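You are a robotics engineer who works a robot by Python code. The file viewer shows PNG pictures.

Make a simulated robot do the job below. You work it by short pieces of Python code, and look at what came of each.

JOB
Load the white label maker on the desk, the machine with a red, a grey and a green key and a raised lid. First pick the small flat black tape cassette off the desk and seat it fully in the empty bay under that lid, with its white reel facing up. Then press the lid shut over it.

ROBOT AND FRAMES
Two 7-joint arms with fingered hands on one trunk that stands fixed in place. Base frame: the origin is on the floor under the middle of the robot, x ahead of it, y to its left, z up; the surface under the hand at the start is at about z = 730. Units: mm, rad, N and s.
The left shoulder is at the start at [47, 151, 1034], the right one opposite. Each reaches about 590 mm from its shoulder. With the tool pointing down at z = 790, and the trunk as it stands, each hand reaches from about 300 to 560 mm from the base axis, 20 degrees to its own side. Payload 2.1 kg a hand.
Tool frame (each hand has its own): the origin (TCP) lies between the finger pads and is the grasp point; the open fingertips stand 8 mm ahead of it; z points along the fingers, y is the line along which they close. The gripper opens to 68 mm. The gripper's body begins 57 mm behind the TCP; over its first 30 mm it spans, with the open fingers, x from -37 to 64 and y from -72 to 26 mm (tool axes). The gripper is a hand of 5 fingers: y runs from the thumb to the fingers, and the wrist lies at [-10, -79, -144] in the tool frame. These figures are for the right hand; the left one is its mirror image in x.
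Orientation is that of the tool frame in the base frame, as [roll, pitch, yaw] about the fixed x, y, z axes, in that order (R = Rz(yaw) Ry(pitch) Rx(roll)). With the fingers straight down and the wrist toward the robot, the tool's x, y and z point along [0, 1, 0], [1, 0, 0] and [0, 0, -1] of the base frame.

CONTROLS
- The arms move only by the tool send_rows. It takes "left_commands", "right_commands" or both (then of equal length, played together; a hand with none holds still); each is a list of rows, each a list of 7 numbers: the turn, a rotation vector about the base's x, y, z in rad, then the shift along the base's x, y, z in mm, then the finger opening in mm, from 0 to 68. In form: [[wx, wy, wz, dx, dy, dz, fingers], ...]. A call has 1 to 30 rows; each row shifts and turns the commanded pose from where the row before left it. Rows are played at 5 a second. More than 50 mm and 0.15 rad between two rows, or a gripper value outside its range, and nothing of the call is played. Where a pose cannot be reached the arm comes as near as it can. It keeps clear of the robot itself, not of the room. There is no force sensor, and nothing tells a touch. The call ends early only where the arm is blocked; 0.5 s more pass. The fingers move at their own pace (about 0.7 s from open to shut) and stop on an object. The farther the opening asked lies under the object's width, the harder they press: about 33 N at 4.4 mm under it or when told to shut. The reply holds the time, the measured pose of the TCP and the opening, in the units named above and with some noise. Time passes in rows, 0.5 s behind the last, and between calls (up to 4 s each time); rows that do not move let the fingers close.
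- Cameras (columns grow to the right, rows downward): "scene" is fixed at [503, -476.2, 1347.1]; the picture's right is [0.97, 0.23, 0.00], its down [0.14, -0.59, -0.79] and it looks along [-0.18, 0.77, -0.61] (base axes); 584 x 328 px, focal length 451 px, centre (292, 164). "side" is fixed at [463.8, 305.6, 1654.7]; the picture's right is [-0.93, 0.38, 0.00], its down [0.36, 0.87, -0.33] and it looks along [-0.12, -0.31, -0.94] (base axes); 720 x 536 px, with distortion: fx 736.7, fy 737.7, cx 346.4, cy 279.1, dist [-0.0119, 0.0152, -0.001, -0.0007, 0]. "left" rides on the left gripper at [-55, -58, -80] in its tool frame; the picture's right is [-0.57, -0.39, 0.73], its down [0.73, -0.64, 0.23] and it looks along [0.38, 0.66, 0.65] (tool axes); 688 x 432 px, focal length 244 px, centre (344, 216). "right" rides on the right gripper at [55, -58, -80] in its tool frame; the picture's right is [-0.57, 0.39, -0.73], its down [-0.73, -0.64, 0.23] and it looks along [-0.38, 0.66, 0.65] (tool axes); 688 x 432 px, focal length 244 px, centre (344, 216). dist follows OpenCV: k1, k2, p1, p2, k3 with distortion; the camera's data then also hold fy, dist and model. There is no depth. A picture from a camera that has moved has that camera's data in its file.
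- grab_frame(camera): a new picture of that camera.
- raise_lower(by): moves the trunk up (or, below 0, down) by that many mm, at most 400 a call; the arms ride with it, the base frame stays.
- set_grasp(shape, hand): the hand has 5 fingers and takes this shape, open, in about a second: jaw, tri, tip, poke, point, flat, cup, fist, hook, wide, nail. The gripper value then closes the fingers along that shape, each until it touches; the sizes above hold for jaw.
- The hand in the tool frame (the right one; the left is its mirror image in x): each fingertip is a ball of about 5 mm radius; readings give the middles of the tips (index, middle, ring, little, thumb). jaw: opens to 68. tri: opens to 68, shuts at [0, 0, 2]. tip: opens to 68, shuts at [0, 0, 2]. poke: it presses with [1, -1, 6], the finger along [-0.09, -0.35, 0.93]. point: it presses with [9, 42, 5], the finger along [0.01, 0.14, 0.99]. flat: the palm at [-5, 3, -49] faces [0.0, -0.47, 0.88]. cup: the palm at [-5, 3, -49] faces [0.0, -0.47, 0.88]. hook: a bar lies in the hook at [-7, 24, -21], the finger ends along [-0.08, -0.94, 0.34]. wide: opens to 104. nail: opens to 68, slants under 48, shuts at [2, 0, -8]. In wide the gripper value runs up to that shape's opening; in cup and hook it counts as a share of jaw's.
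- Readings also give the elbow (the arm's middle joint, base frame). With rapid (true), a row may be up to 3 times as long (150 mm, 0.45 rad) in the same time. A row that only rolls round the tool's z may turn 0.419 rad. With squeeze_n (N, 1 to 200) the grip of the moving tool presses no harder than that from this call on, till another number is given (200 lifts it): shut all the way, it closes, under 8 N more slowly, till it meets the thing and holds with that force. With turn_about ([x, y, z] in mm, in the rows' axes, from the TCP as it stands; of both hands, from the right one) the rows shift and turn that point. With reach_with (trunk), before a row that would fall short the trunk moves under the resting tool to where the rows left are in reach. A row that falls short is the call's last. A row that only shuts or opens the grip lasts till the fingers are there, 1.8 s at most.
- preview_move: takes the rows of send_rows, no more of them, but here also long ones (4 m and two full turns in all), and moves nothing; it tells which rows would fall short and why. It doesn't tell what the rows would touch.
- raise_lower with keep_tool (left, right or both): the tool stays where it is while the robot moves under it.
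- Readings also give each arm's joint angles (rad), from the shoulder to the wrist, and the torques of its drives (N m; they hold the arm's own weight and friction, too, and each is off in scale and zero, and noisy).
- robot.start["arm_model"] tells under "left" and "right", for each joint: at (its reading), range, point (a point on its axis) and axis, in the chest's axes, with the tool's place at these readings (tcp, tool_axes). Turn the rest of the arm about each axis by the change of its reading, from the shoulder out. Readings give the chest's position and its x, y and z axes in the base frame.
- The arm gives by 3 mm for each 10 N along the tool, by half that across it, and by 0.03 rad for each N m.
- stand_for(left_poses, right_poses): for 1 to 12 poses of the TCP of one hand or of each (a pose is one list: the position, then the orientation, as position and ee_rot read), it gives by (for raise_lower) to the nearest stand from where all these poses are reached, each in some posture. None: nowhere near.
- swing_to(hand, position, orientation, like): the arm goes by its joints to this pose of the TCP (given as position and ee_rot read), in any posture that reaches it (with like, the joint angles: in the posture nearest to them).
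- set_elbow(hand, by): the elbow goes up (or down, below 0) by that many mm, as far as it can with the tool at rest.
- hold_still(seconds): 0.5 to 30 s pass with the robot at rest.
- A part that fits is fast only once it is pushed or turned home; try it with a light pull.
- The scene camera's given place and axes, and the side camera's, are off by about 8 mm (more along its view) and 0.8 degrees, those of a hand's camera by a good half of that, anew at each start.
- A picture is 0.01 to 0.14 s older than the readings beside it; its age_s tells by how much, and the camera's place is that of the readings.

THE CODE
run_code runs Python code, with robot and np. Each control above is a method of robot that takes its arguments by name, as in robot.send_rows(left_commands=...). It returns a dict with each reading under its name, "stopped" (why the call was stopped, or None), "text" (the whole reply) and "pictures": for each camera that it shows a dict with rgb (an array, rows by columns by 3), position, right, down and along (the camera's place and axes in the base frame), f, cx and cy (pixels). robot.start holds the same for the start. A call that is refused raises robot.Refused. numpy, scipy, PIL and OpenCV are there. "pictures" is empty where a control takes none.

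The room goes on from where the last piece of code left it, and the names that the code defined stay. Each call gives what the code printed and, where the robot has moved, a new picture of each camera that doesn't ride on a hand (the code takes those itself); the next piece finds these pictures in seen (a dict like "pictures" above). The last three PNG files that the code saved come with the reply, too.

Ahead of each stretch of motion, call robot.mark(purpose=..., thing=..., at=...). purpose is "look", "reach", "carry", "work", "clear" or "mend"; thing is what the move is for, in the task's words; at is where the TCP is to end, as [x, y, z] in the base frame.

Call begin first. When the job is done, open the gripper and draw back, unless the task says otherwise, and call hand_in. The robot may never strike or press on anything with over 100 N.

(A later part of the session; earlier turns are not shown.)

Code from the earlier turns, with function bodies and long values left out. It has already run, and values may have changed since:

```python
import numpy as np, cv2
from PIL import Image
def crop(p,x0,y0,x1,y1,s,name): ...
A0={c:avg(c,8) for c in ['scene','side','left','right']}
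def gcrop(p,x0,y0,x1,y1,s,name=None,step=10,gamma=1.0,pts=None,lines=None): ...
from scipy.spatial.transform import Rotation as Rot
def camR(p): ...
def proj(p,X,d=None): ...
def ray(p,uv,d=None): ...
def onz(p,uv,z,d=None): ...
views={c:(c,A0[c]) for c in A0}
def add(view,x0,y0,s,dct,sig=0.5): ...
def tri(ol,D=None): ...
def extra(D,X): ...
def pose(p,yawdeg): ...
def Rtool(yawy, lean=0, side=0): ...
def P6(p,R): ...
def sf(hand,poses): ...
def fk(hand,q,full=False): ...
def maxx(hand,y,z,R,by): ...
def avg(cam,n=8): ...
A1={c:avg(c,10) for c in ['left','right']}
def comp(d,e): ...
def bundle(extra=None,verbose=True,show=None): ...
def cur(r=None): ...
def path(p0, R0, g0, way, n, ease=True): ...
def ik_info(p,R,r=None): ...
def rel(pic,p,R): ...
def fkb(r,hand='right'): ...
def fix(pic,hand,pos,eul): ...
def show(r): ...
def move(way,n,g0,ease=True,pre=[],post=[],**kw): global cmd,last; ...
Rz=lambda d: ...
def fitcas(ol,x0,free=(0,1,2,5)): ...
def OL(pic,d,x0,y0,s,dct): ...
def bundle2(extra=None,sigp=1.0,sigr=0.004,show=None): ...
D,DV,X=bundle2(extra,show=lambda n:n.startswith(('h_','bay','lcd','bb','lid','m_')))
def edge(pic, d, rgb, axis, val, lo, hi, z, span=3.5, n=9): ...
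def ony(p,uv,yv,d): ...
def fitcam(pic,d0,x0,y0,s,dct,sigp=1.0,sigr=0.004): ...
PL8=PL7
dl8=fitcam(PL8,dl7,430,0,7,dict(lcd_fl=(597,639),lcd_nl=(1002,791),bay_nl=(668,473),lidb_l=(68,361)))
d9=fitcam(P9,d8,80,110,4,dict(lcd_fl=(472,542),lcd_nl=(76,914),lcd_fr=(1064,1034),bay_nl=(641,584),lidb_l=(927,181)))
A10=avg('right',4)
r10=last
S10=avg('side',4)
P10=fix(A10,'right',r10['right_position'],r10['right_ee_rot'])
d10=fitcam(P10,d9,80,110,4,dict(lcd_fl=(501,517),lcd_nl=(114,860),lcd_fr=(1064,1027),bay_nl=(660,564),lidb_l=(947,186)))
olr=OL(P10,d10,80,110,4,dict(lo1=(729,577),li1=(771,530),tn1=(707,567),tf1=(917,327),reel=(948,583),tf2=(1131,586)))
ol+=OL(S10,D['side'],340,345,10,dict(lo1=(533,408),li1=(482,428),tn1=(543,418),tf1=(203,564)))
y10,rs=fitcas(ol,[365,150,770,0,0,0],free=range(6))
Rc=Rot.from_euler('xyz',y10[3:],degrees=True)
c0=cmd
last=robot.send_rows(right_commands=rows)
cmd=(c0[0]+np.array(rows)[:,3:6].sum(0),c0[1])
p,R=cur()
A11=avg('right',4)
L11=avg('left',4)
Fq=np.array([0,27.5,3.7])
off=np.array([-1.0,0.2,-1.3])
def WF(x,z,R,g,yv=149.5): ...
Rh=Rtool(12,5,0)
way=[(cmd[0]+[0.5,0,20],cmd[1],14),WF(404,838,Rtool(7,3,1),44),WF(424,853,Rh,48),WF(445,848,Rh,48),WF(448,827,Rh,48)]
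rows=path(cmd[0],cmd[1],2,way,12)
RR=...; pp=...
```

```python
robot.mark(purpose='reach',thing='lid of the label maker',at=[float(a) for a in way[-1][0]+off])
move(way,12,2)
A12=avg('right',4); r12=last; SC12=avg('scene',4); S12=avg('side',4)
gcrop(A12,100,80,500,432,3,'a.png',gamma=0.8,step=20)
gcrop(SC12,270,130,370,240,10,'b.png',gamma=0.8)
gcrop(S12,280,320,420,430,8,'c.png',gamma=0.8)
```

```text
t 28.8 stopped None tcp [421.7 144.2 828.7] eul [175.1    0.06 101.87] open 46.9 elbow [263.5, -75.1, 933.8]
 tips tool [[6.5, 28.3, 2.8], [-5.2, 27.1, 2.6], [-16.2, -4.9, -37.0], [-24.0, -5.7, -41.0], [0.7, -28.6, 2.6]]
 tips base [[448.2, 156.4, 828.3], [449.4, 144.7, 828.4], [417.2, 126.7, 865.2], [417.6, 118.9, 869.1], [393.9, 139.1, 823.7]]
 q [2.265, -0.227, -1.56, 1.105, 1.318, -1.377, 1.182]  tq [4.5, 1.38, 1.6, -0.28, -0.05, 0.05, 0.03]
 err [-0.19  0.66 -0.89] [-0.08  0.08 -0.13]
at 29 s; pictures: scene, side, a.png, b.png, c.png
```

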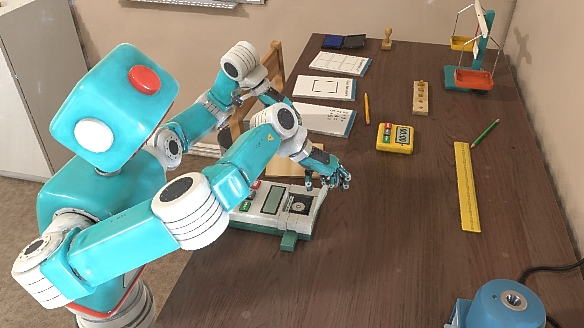

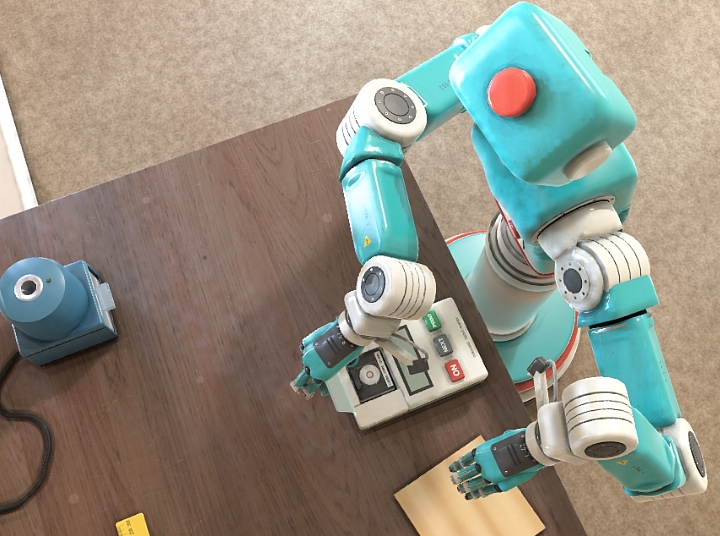

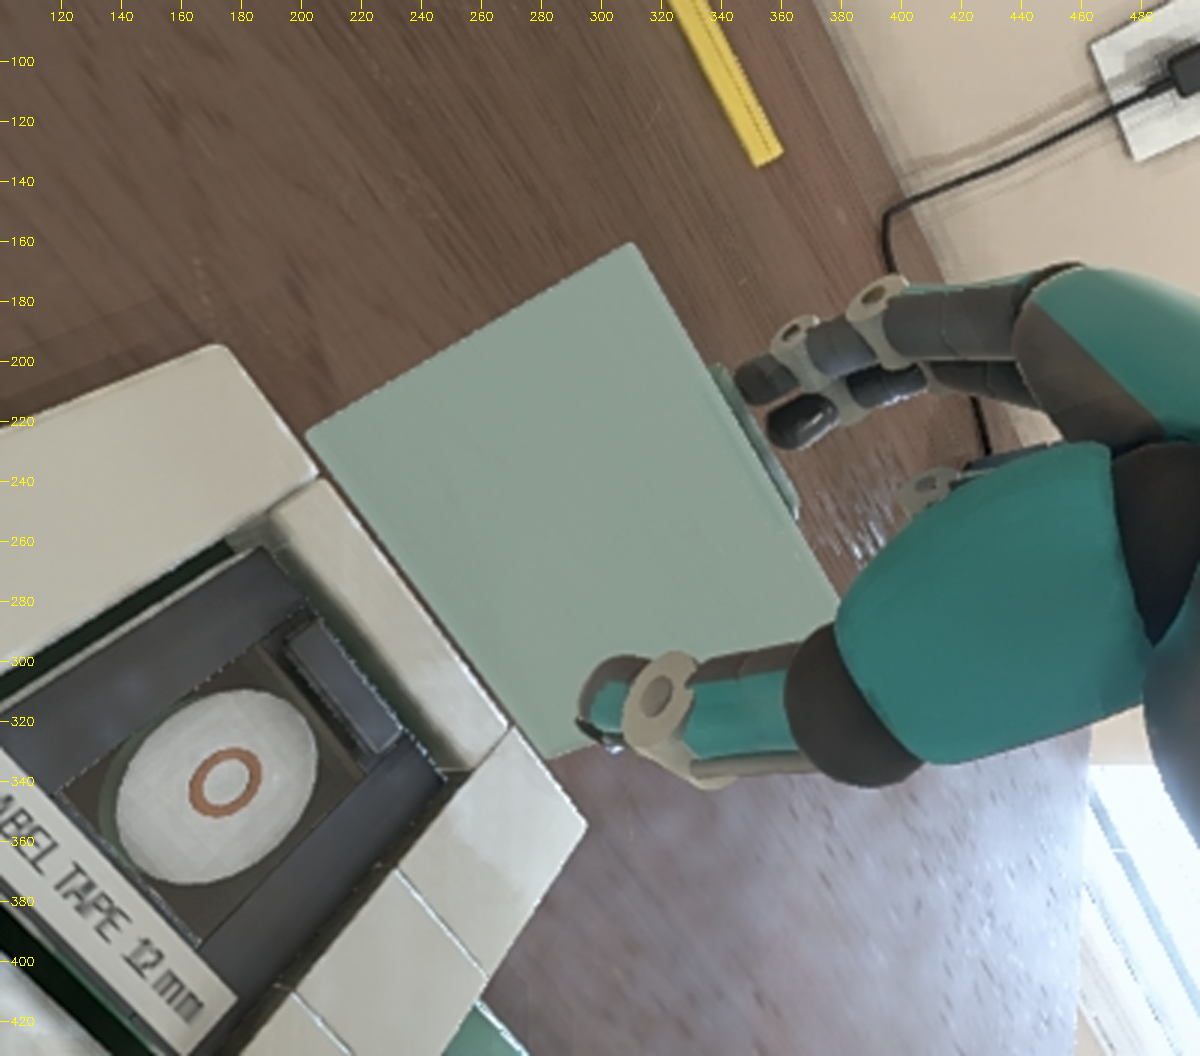

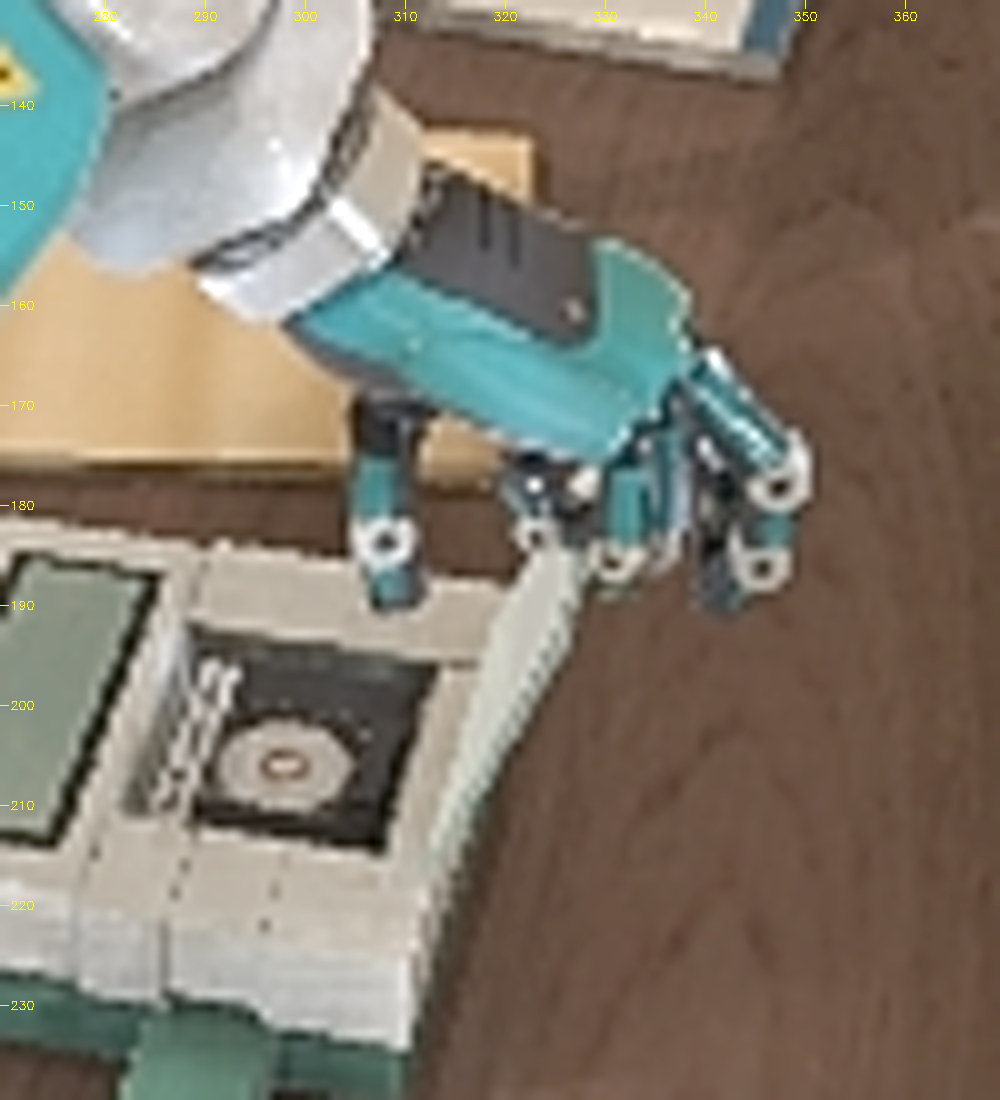

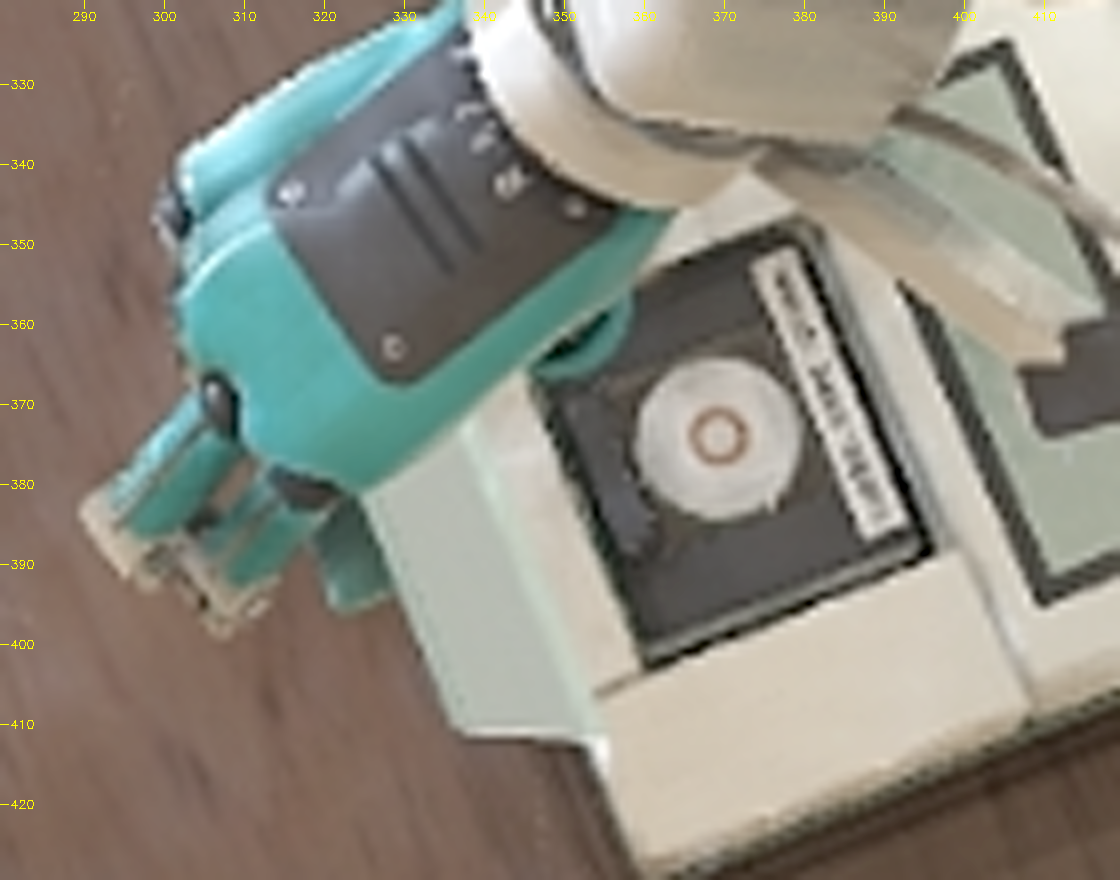

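```python
Fq=np.array([0.5,27.7,2.8]); off=np.array([-0.7,0.5,-1.1])
H=np.array([404.5,775.3])
def arc(th,r,n=7.5):
    t=np.radians(th); return H+r*np.array([-np.cos(t),np.sin(t)])+n*np.array([np.sin(t),np.cos(t)])
way=[WF(434,824.5,Rtool(11,4,0),48),WF(413,825,Rtool(9,2,0),48),WF(*arc(60,50),Rtool(6,-1,0),48),WF(*arc(40,49.5),Rtool(4,-3,0),48),WF(*arc(20,49),Rtool(3,-4.5,0),48),WF(355.5,782,Rtool(3,-5,0),48)]
rows=path(cmd[0],cmd[1],48,way,13)
pp,RR=cmd
for r_ in rows:
    pp=pp+r_[3:6];RR=Rot.from_rotvec(r_[:3])*RR
    print(np.round(r_,2),'finger',pp+off+RR.apply(Fq),'thumb',pp+off+RR.apply([0,-28.6,2.6]))
pv=robot.preview_move(right_commands=rows)['text']; print(pv)
if pv.startswith('every'):
    robot.mark(purpose='work',thing='lid of the label maker (press it shut)',at=[float(a) for a in way[-1][0]+off])
    move(way,13,48)
    A13=avg('right',4); r13=last; SC13=avg('scene',4); L13=avg('left',4)
    gcrop(A13,100,60,500,432,3,'a.png',gamma=0.8,step=20)
    gcrop(SC13,240,160,340,250,11,'b.png',gamma=0.8)
    gcrop(L13,410,0,640,140,6,'c.png',gamma=0.8)
```

```text
[-0.    0.   -0.   -3.54 -0.16 -1.16 48.  ] finger [444.8  150.05 826.85] thumb [389.96 138.1  822.36]
[-0.    0.01 -0.01 -6.07 -0.15 -1.53 48.  ] finger [438.77 149.71 825.13] thumb [383.81 138.15 821.04]
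[-0.    0.01 -0.01 -8.21  0.01 -0.34 48.  ] finger [430.62 149.41 824.47] thumb [375.49 138.47 821.02]
[-0.    0.02 -0.02 -9.94  0.47  0.92 48.  ] finger [420.74 149.43 824.93] thumb [365.4  139.38 822.39]
[ -0.     0.02  -0.02 -11.15   0.61   0.43  48.  ] finger [409.65 149.5  824.81] thumb [354.09 140.54 823.39]
[ -0.     0.02  -0.02 -12.08   0.63  -0.36  48.  ] finger [397.62 149.5  823.83] thumb [341.85 141.79 823.67]
[ -0.     0.02  -0.02 -11.75   0.67  -0.83  48.  ] finger [385.89 149.5  822.33] thumb [329.96 143.13 823.53]
[ -0.     0.02  -0.03 -10.61   0.72  -5.32  48.  ] finger [375.27 149.5  816.32] thumb [319.25 144.6  818.93]
[-0.    0.02 -0.02 -8.24  0.48 -7.53 48.  ] finger [366.99 149.5  808.21] thumb [310.95 145.58 812.  ]
[-0.    0.01 -0.01 -5.72  0.24 -8.31 48.  ] finger [361.22 149.5  799.51] thumb [305.21 146.06 804.11]
[-0.    0.01 -0.   -3.19  0.   -7.49 48.  ] finger [358.   149.5  791.86] thumb [302.01 146.07 796.79]
[-0.    0.    0.   -1.79  0.   -6.06 48.  ] finger [356.2  149.5  785.73] thumb [300.23 146.07 790.81]
[-0.    0.    0.   -0.69  0.   -3.72 48.  ] finger [355.5 149.5 782. ] thumb [299.53 146.07 787.11]
every row is in reach
right fingertips at the last pose, as now bent (base frame): [[356.0, 154.0, 782.0], [356.0, 143.0, 782.0], [327.0, 131.0, 825.0], [327.0, 123.0, 829.0], [299.0, 145.0, 788.0]]
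t 31.7 stopped None tcp [328.2 146.3 786.9] eul [-175.33   -0.17   93.22] open 47.3 elbow [261.8, -70.8, 931.2]
 tips tool [[5.5, 29.1, 1.1], [-5.2, 27.1, 2.6], [-16.2, -4.9, -37.0], [-24.0, -5.7, -41.0], [0.7, -28.6, 2.6]]
 tips base [[356.8, 153.4, 783.4], [355.2, 142.6, 782.1], [327.3, 129.9, 824.1], [327.2, 122.1, 828.2], [299.5, 145.4, 786.6]]
 q [2.281, -0.246, -1.541, 1.464, 1.449, -1.58, 1.662]  tq [3.73, 1.18, 1.65, -0.38, -0.05, -0.01, 0.02]
 err [-0.71 -0.77 -1.4 ] [ 0.19 -0.32  0.22]
at 32 s; pictures: scene, side, a.png, b.png, c.png
```

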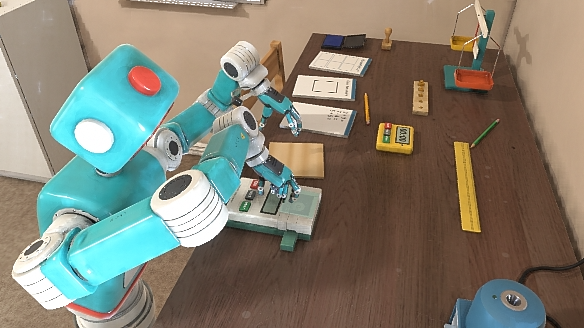

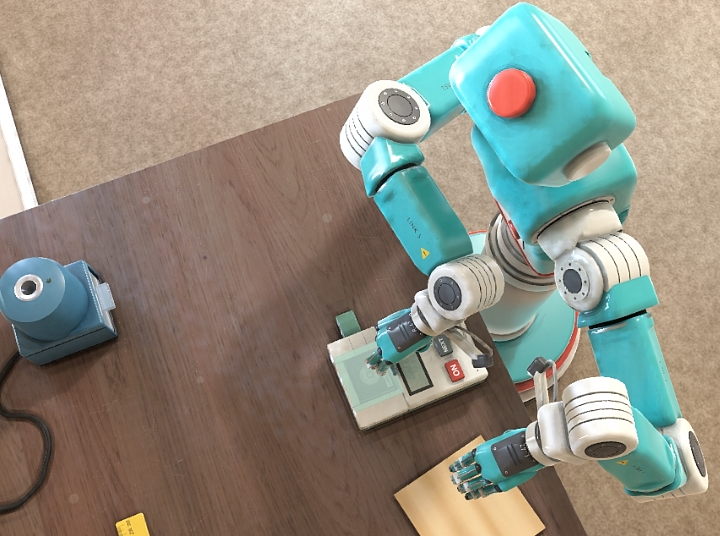

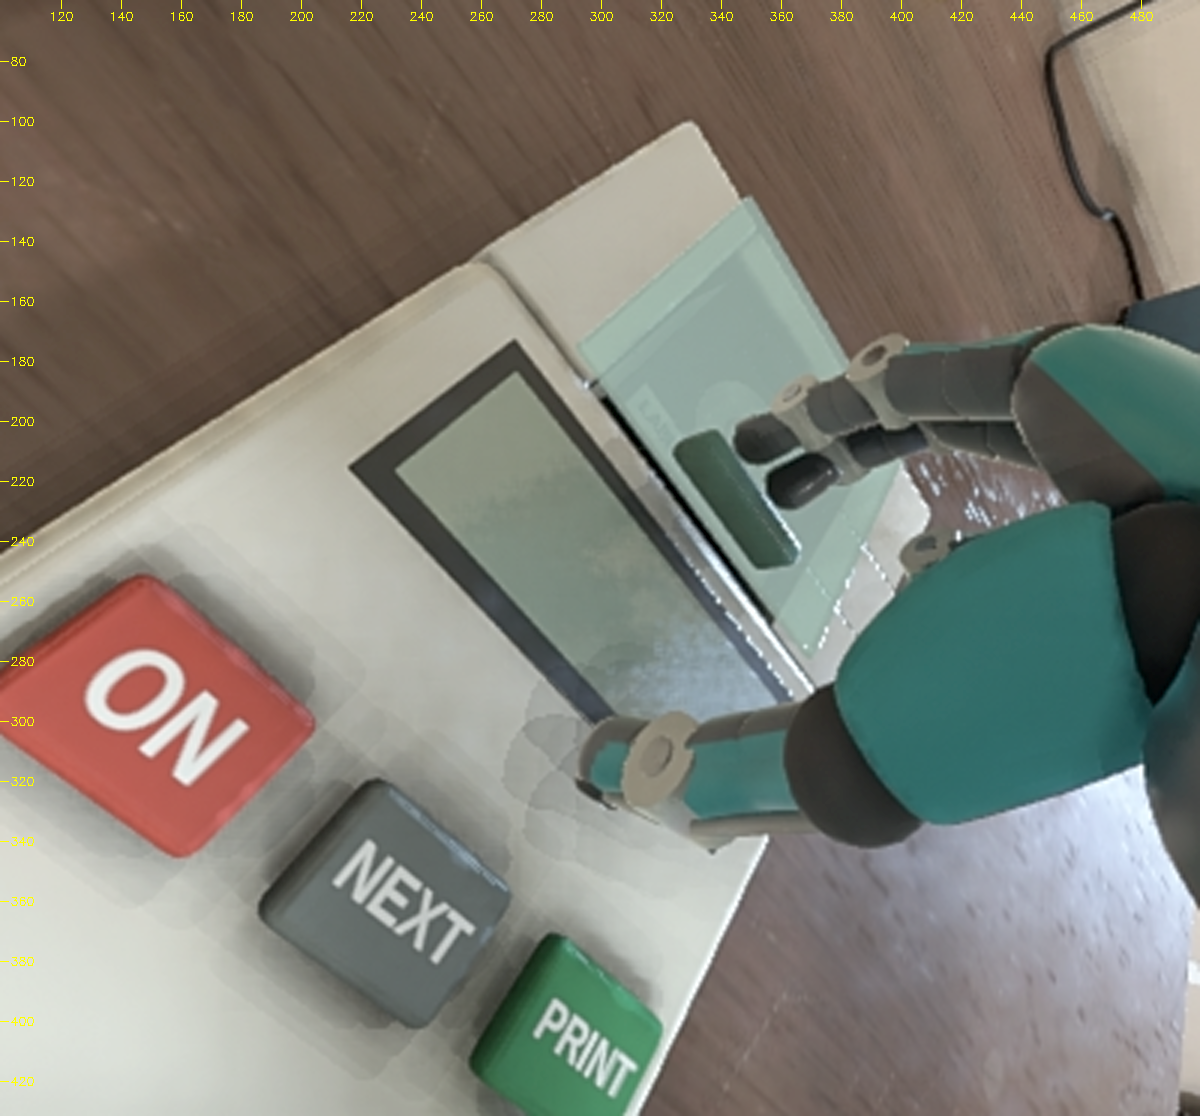

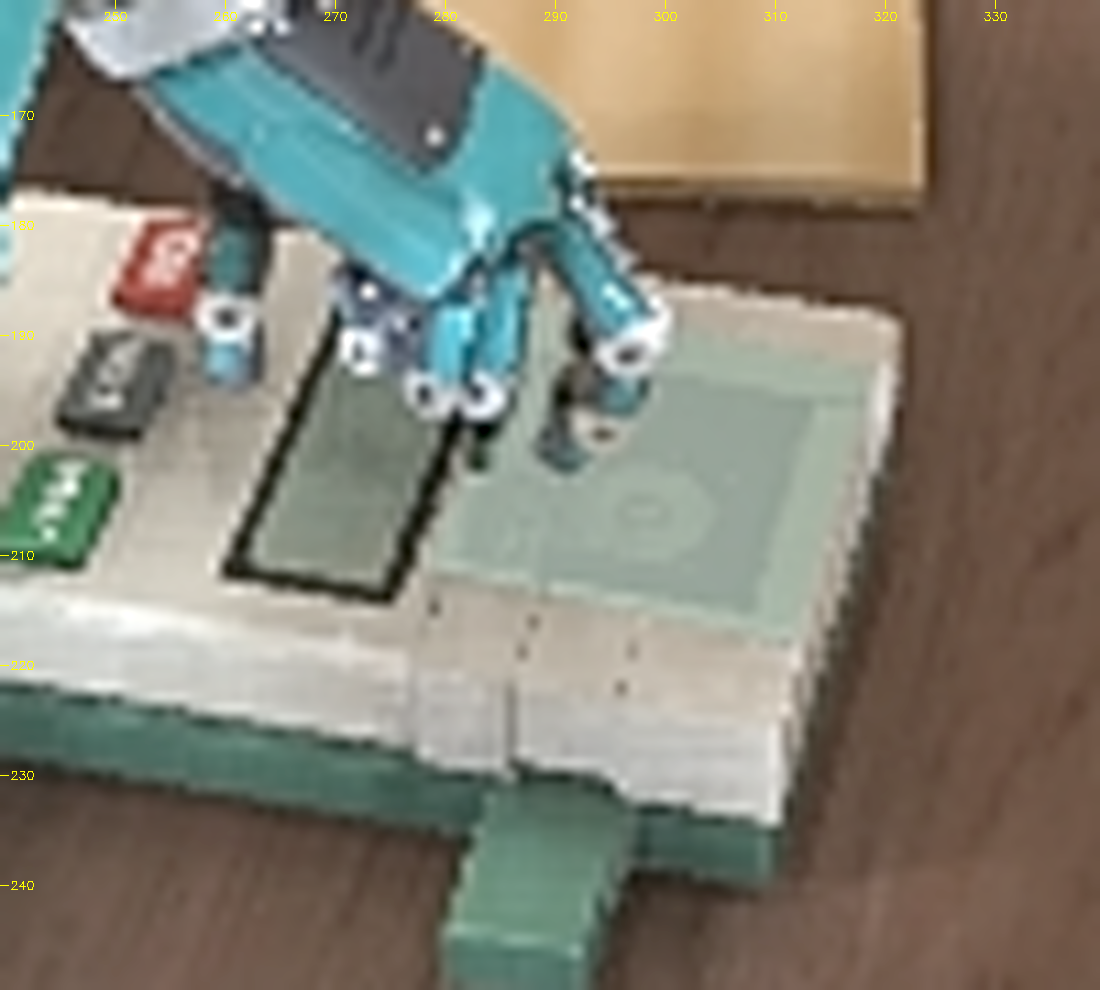

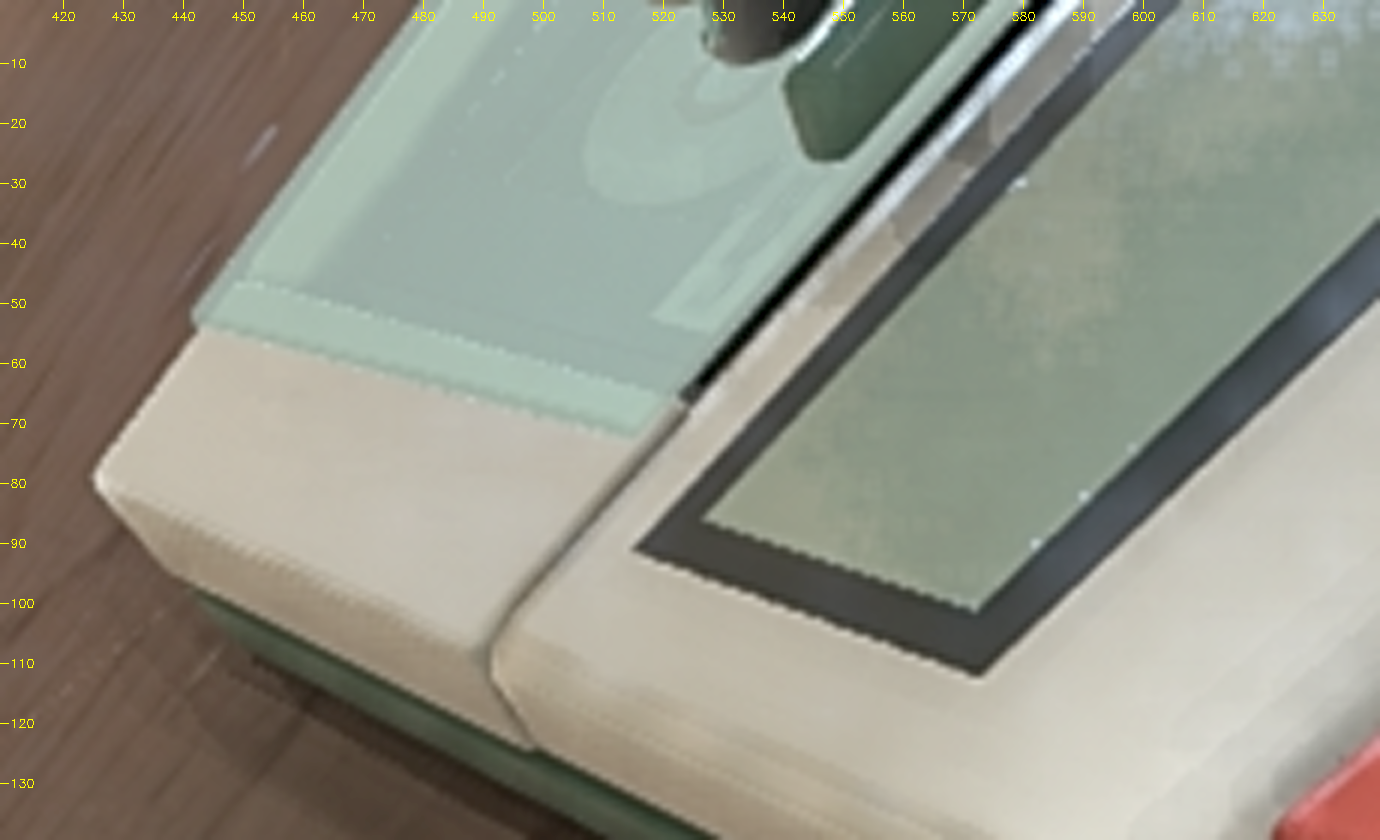

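```python
def tri2(lst):
    A=np.zeros((3,3));b=np.zeros(3)
    for pic,d,uv in lst:
        t,dv=ray(pic,uv,d); dv/=np.linalg.norm(dv); M=np.eye(3)-np.outer(dv,dv); A+=M;b+=M@t
    return np.linalg.solve(A,b)
P13=fix(A13,'right',r13['right_position'],r13['right_ee_rot'])
d13=fitcam(P13,d10,100,60,3,dict(lcd_fl=(514,338),lcd_nl=(347,467),bay_nl=(598,387),on=(160,716)))
dl13=fitcam(PL8,dl8,410,0,6,dict(lcd_fl=(631,549),lcd_nl=(979,679),bay_nl=(691,406)))
print('front left',ony(P13,(100+578/3,60+345/3),185.2,d13),ony(PL8,(410+637/6,440/6),185.2,dl13))
print('rear left',ony(P13,(100+750/3,60+196/3),185.2,d13),ony(PL8,(410+190/6,322/6),185.2,dl13))
print('front right',ony(P13,(100+808/3,60+657/3),114,d13))
c0=cmd
move([(c0[0]+[0,0,-4.5],c0[1],48)],3,48,ease=False,post=[[0,0,0,0,0,0,48]])
A14=avg('right',4); r14=last; L14=avg('left',4); SC14=avg('scene',4)
gcrop(A14,100,60,500,432,3,'a.png',gamma=0.8,step=20)
gcrop(SC14,240,160,340,250,11,'b.png',gamma=0.8)
gcrop(L14,410,0,640,140,6,'c.png',gamma=0.8)
```

```text
cam [0.61 0.28 0.32] [ 0.27 -0.08 -0.45] [ 0.67  0.09 -0.52 -0.33 -2.15 -0.22  0.4   0.37]
 cam [-0.05  0.06 -0.07] [ 0.03  0.   -0.01] [ 0.13  0.14 -0.03  0.05 -0.09 -0.21]
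front left [340.73 185.2  777.48] [338.84 185.2  778.84]
rear left [410.67 185.2  769.25] [403.52 185.2  774.46]
front right [340.83 114.   777.28]
t 32.6 stopped None tcp [327.6 146.8 783.6] eul [-175.5    -0.29   93.16] open 47.4 elbow [262.2, -73.3, 932.4]
 tips tool [[5.5, 29.1, 1.1], [-5.3, 29.3, 1.4], [-16.2, -4.9, -37.0], [-24.0, -5.7, -41.0], [0.7, -28.6, 2.6]]
 tips base [[356.2, 153.9, 780.2], [356.9, 143.1, 779.9], [326.5, 130.3, 820.8], [326.5, 122.5, 824.8], [298.9, 145.9, 783.3]]
 q [2.272, -0.246, -1.552, 1.47, 1.438, -1.573, 1.667]  tq [2.98, 0.91, 0.86, -0.04, 0.3, -0.1, -0.04]
 err [-1.31 -0.27 -0.2 ] [ 0.31 -0.48  0.16]
at 33 s; pictures: scene, side, a.png, b.png, c.png
```

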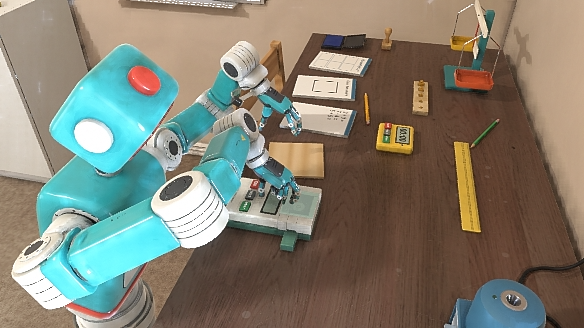

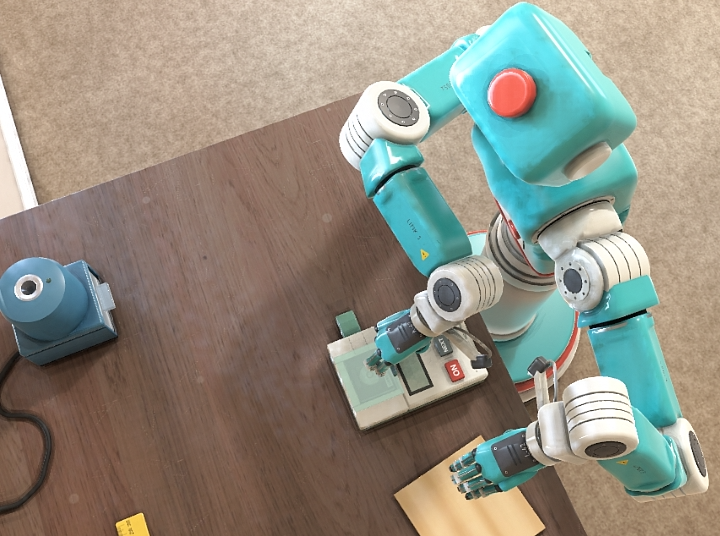

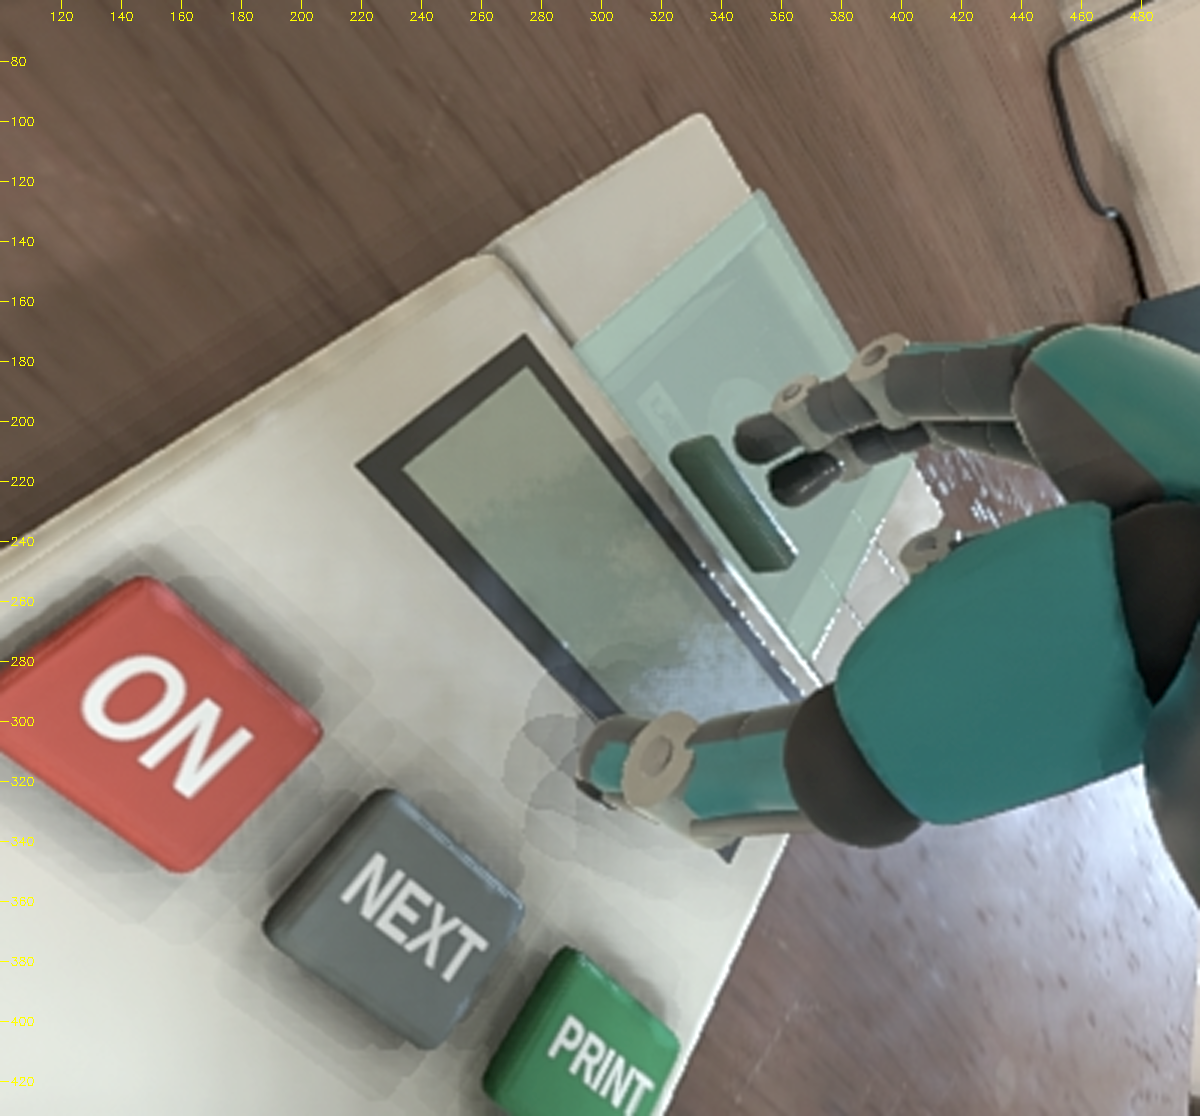

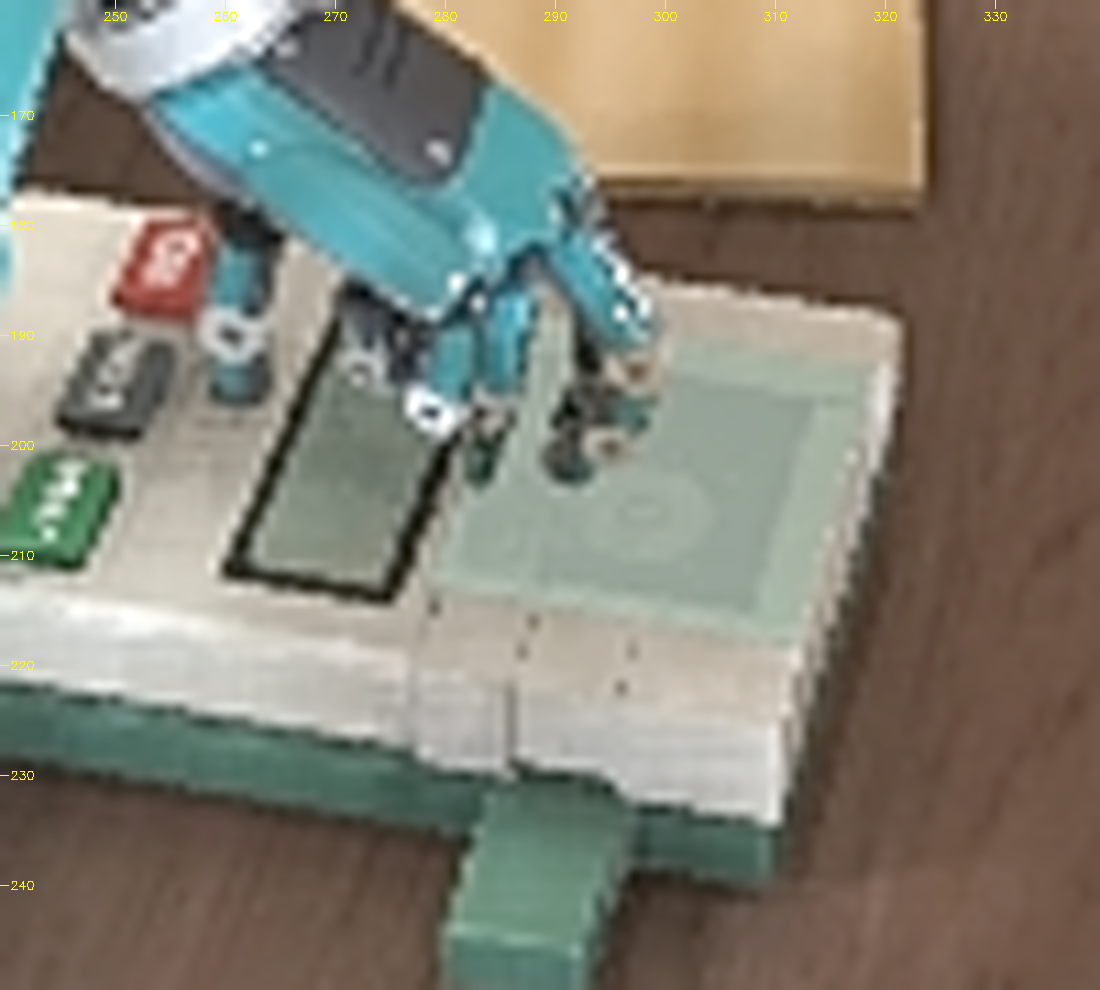

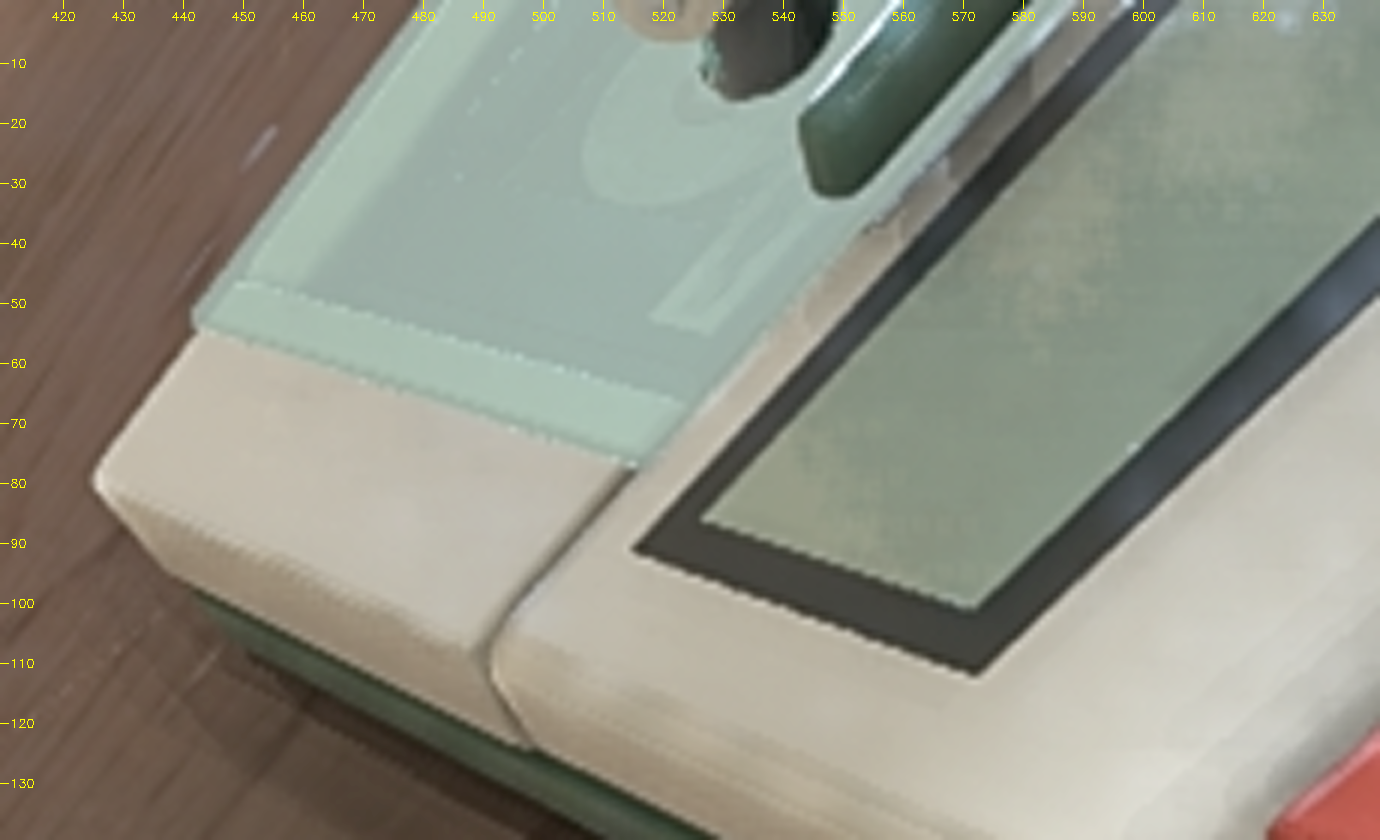

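```python
print('front left',ony(PL8,(410+645/6,471/6),185.2,dl13),'rear left',ony(PL8,(410+196/6,326/6),185.2,dl13))
c0=cmd
move([(c0[0]+[0,0,-2.5],c0[1],48)],2,48,ease=False)
L15=avg('left',4); r15=last
a=gcrop(L14,480,30,580,100,7,gamma=0.8); b=gcrop(L15,480,30,580,100,7,gamma=0.8)
Image.fromarray(np.hstack([a,b])).save('a.png')
```

```text
front left [339.51 185.2  773.94] rear left [402.75 185.2  773.98]
t 33.2 stopped None tcp [327.3 147.3 783.1] eul [-175.84   -0.17   93.22] open 47.8 elbow [260.2, -72.3, 931.5]
 tips tool [[5.5, 29.1, 1.1], [-6.0, 28.9, 2.3], [-16.2, -4.9, -37.0], [-24.0, -5.7, -41.0], [-0.5, -29.6, 2.2]]
 tips base [[355.9, 154.4, 779.9], [356.2, 142.9, 778.7], [326.0, 130.9, 820.3], [325.9, 123.1, 824.3], [297.7, 145.1, 783.1]]
 q [2.271, -0.248, -1.555, 1.47, 1.431, -1.571, 1.672]  tq [0.9, 0.5, -0.44, 0.64, 0.82, -0.13, -0.02]
 err [-1.61  0.23  1.8 ] [ 0.22 -0.83  0.22]
at 33 s; pictures: scene, side, a.png
```

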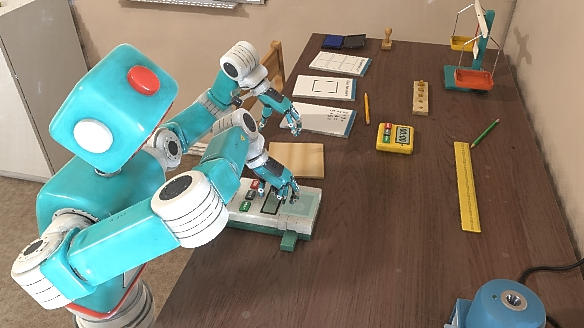

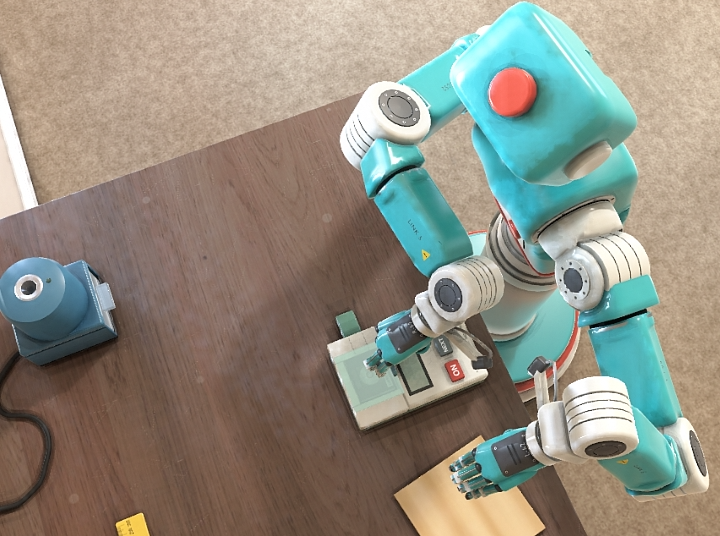

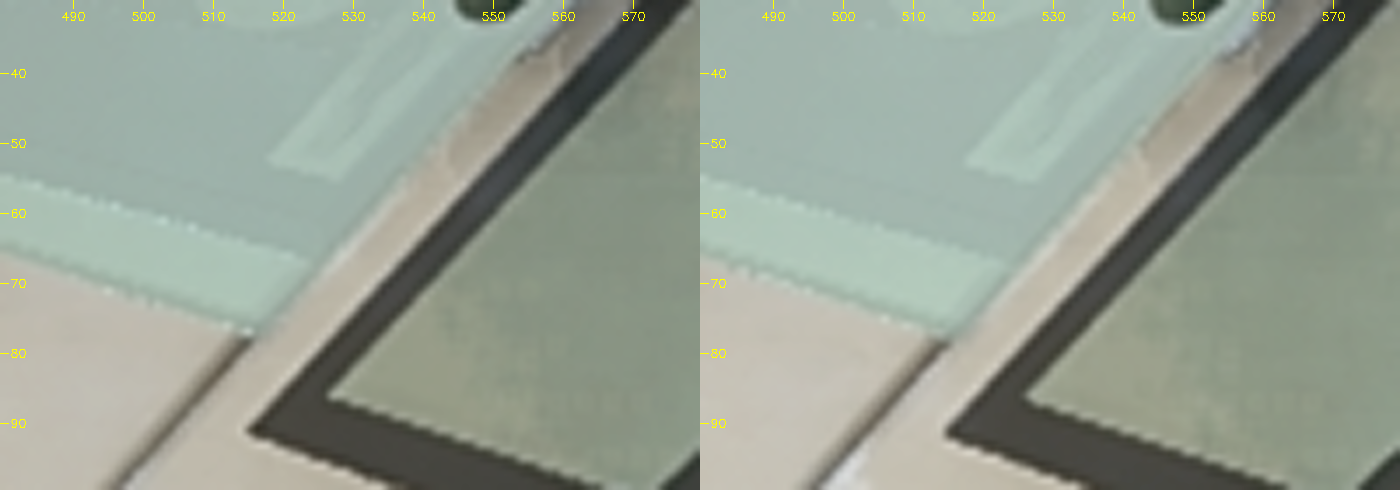

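```python
c0=cmd
way=[(c0[0]+[0,-1,26],c0[1],52),(np.array([360,50,880.]),Rtool(5,0,0),68)]
rows=path(cmd[0],cmd[1],48,way,8)
pv=robot.preview_move(right_commands=rows)['text']; print(pv)
robot.mark(purpose='clear',thing='lid of the label maker',at=[360,50,880])
move(way,8,48)
L16=avg('left',4); S16=avg('side',6); SC16=avg('scene',6)
a=gcrop(L15,480,30,580,100,7,gamma=0.8); b=gcrop(L16,480,30,580,100,7,gamma=0.8)
Image.fromarray(np.hstack([a,b])).save('a.png')
a=gcrop(A0['side'],300,290,500,440,4); b=gcrop(S16,300,290,500,440,4)
Image.fromarray(np.hstack([a,b])).save('b.png')
gcrop(L16,400,0,688,200,4,'c.png')
```

```text
every row is in reach
right fingertips at the last pose, as now bent (base frame): [[388.0, 58.0, 877.0], [389.0, 46.0, 877.0], [356.0, 33.0, 916.0], [355.0, 25.0, 920.0], [330.0, 47.0, 877.0]]
t 35.3 stopped None tcp [358.1  49.8 880.1] eul [179.85  -0.17  95.23] open 67.8 elbow [250.8, -165.2, 983.7]
 tips tool [[5.8, 38.0, 1.8], [-5.9, 39.6, 3.0], [-16.2, -4.9, -37.0], [-24.0, -5.7, -41.0], [-0.2, -39.0, 0.6]]
 tips base [[395.4, 59.0, 878.4], [398.1, 47.5, 877.2], [354.6, 33.1, 917.0], [354.5, 25.2, 921.0], [319.3, 46.1, 879.4]]
 q [2.484, 0.185, -1.48, 1.648, 1.59, -1.604, 1.395]  tq [3.91, 0.5, 1.6, -0.74, -0.05, 0.0, 0.01]
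 err [-1.9 -0.2  0.1] [ 0.18 -0.13  0.23]
at 35 s; pictures: scene, side, a.png, b.png, c.png
```

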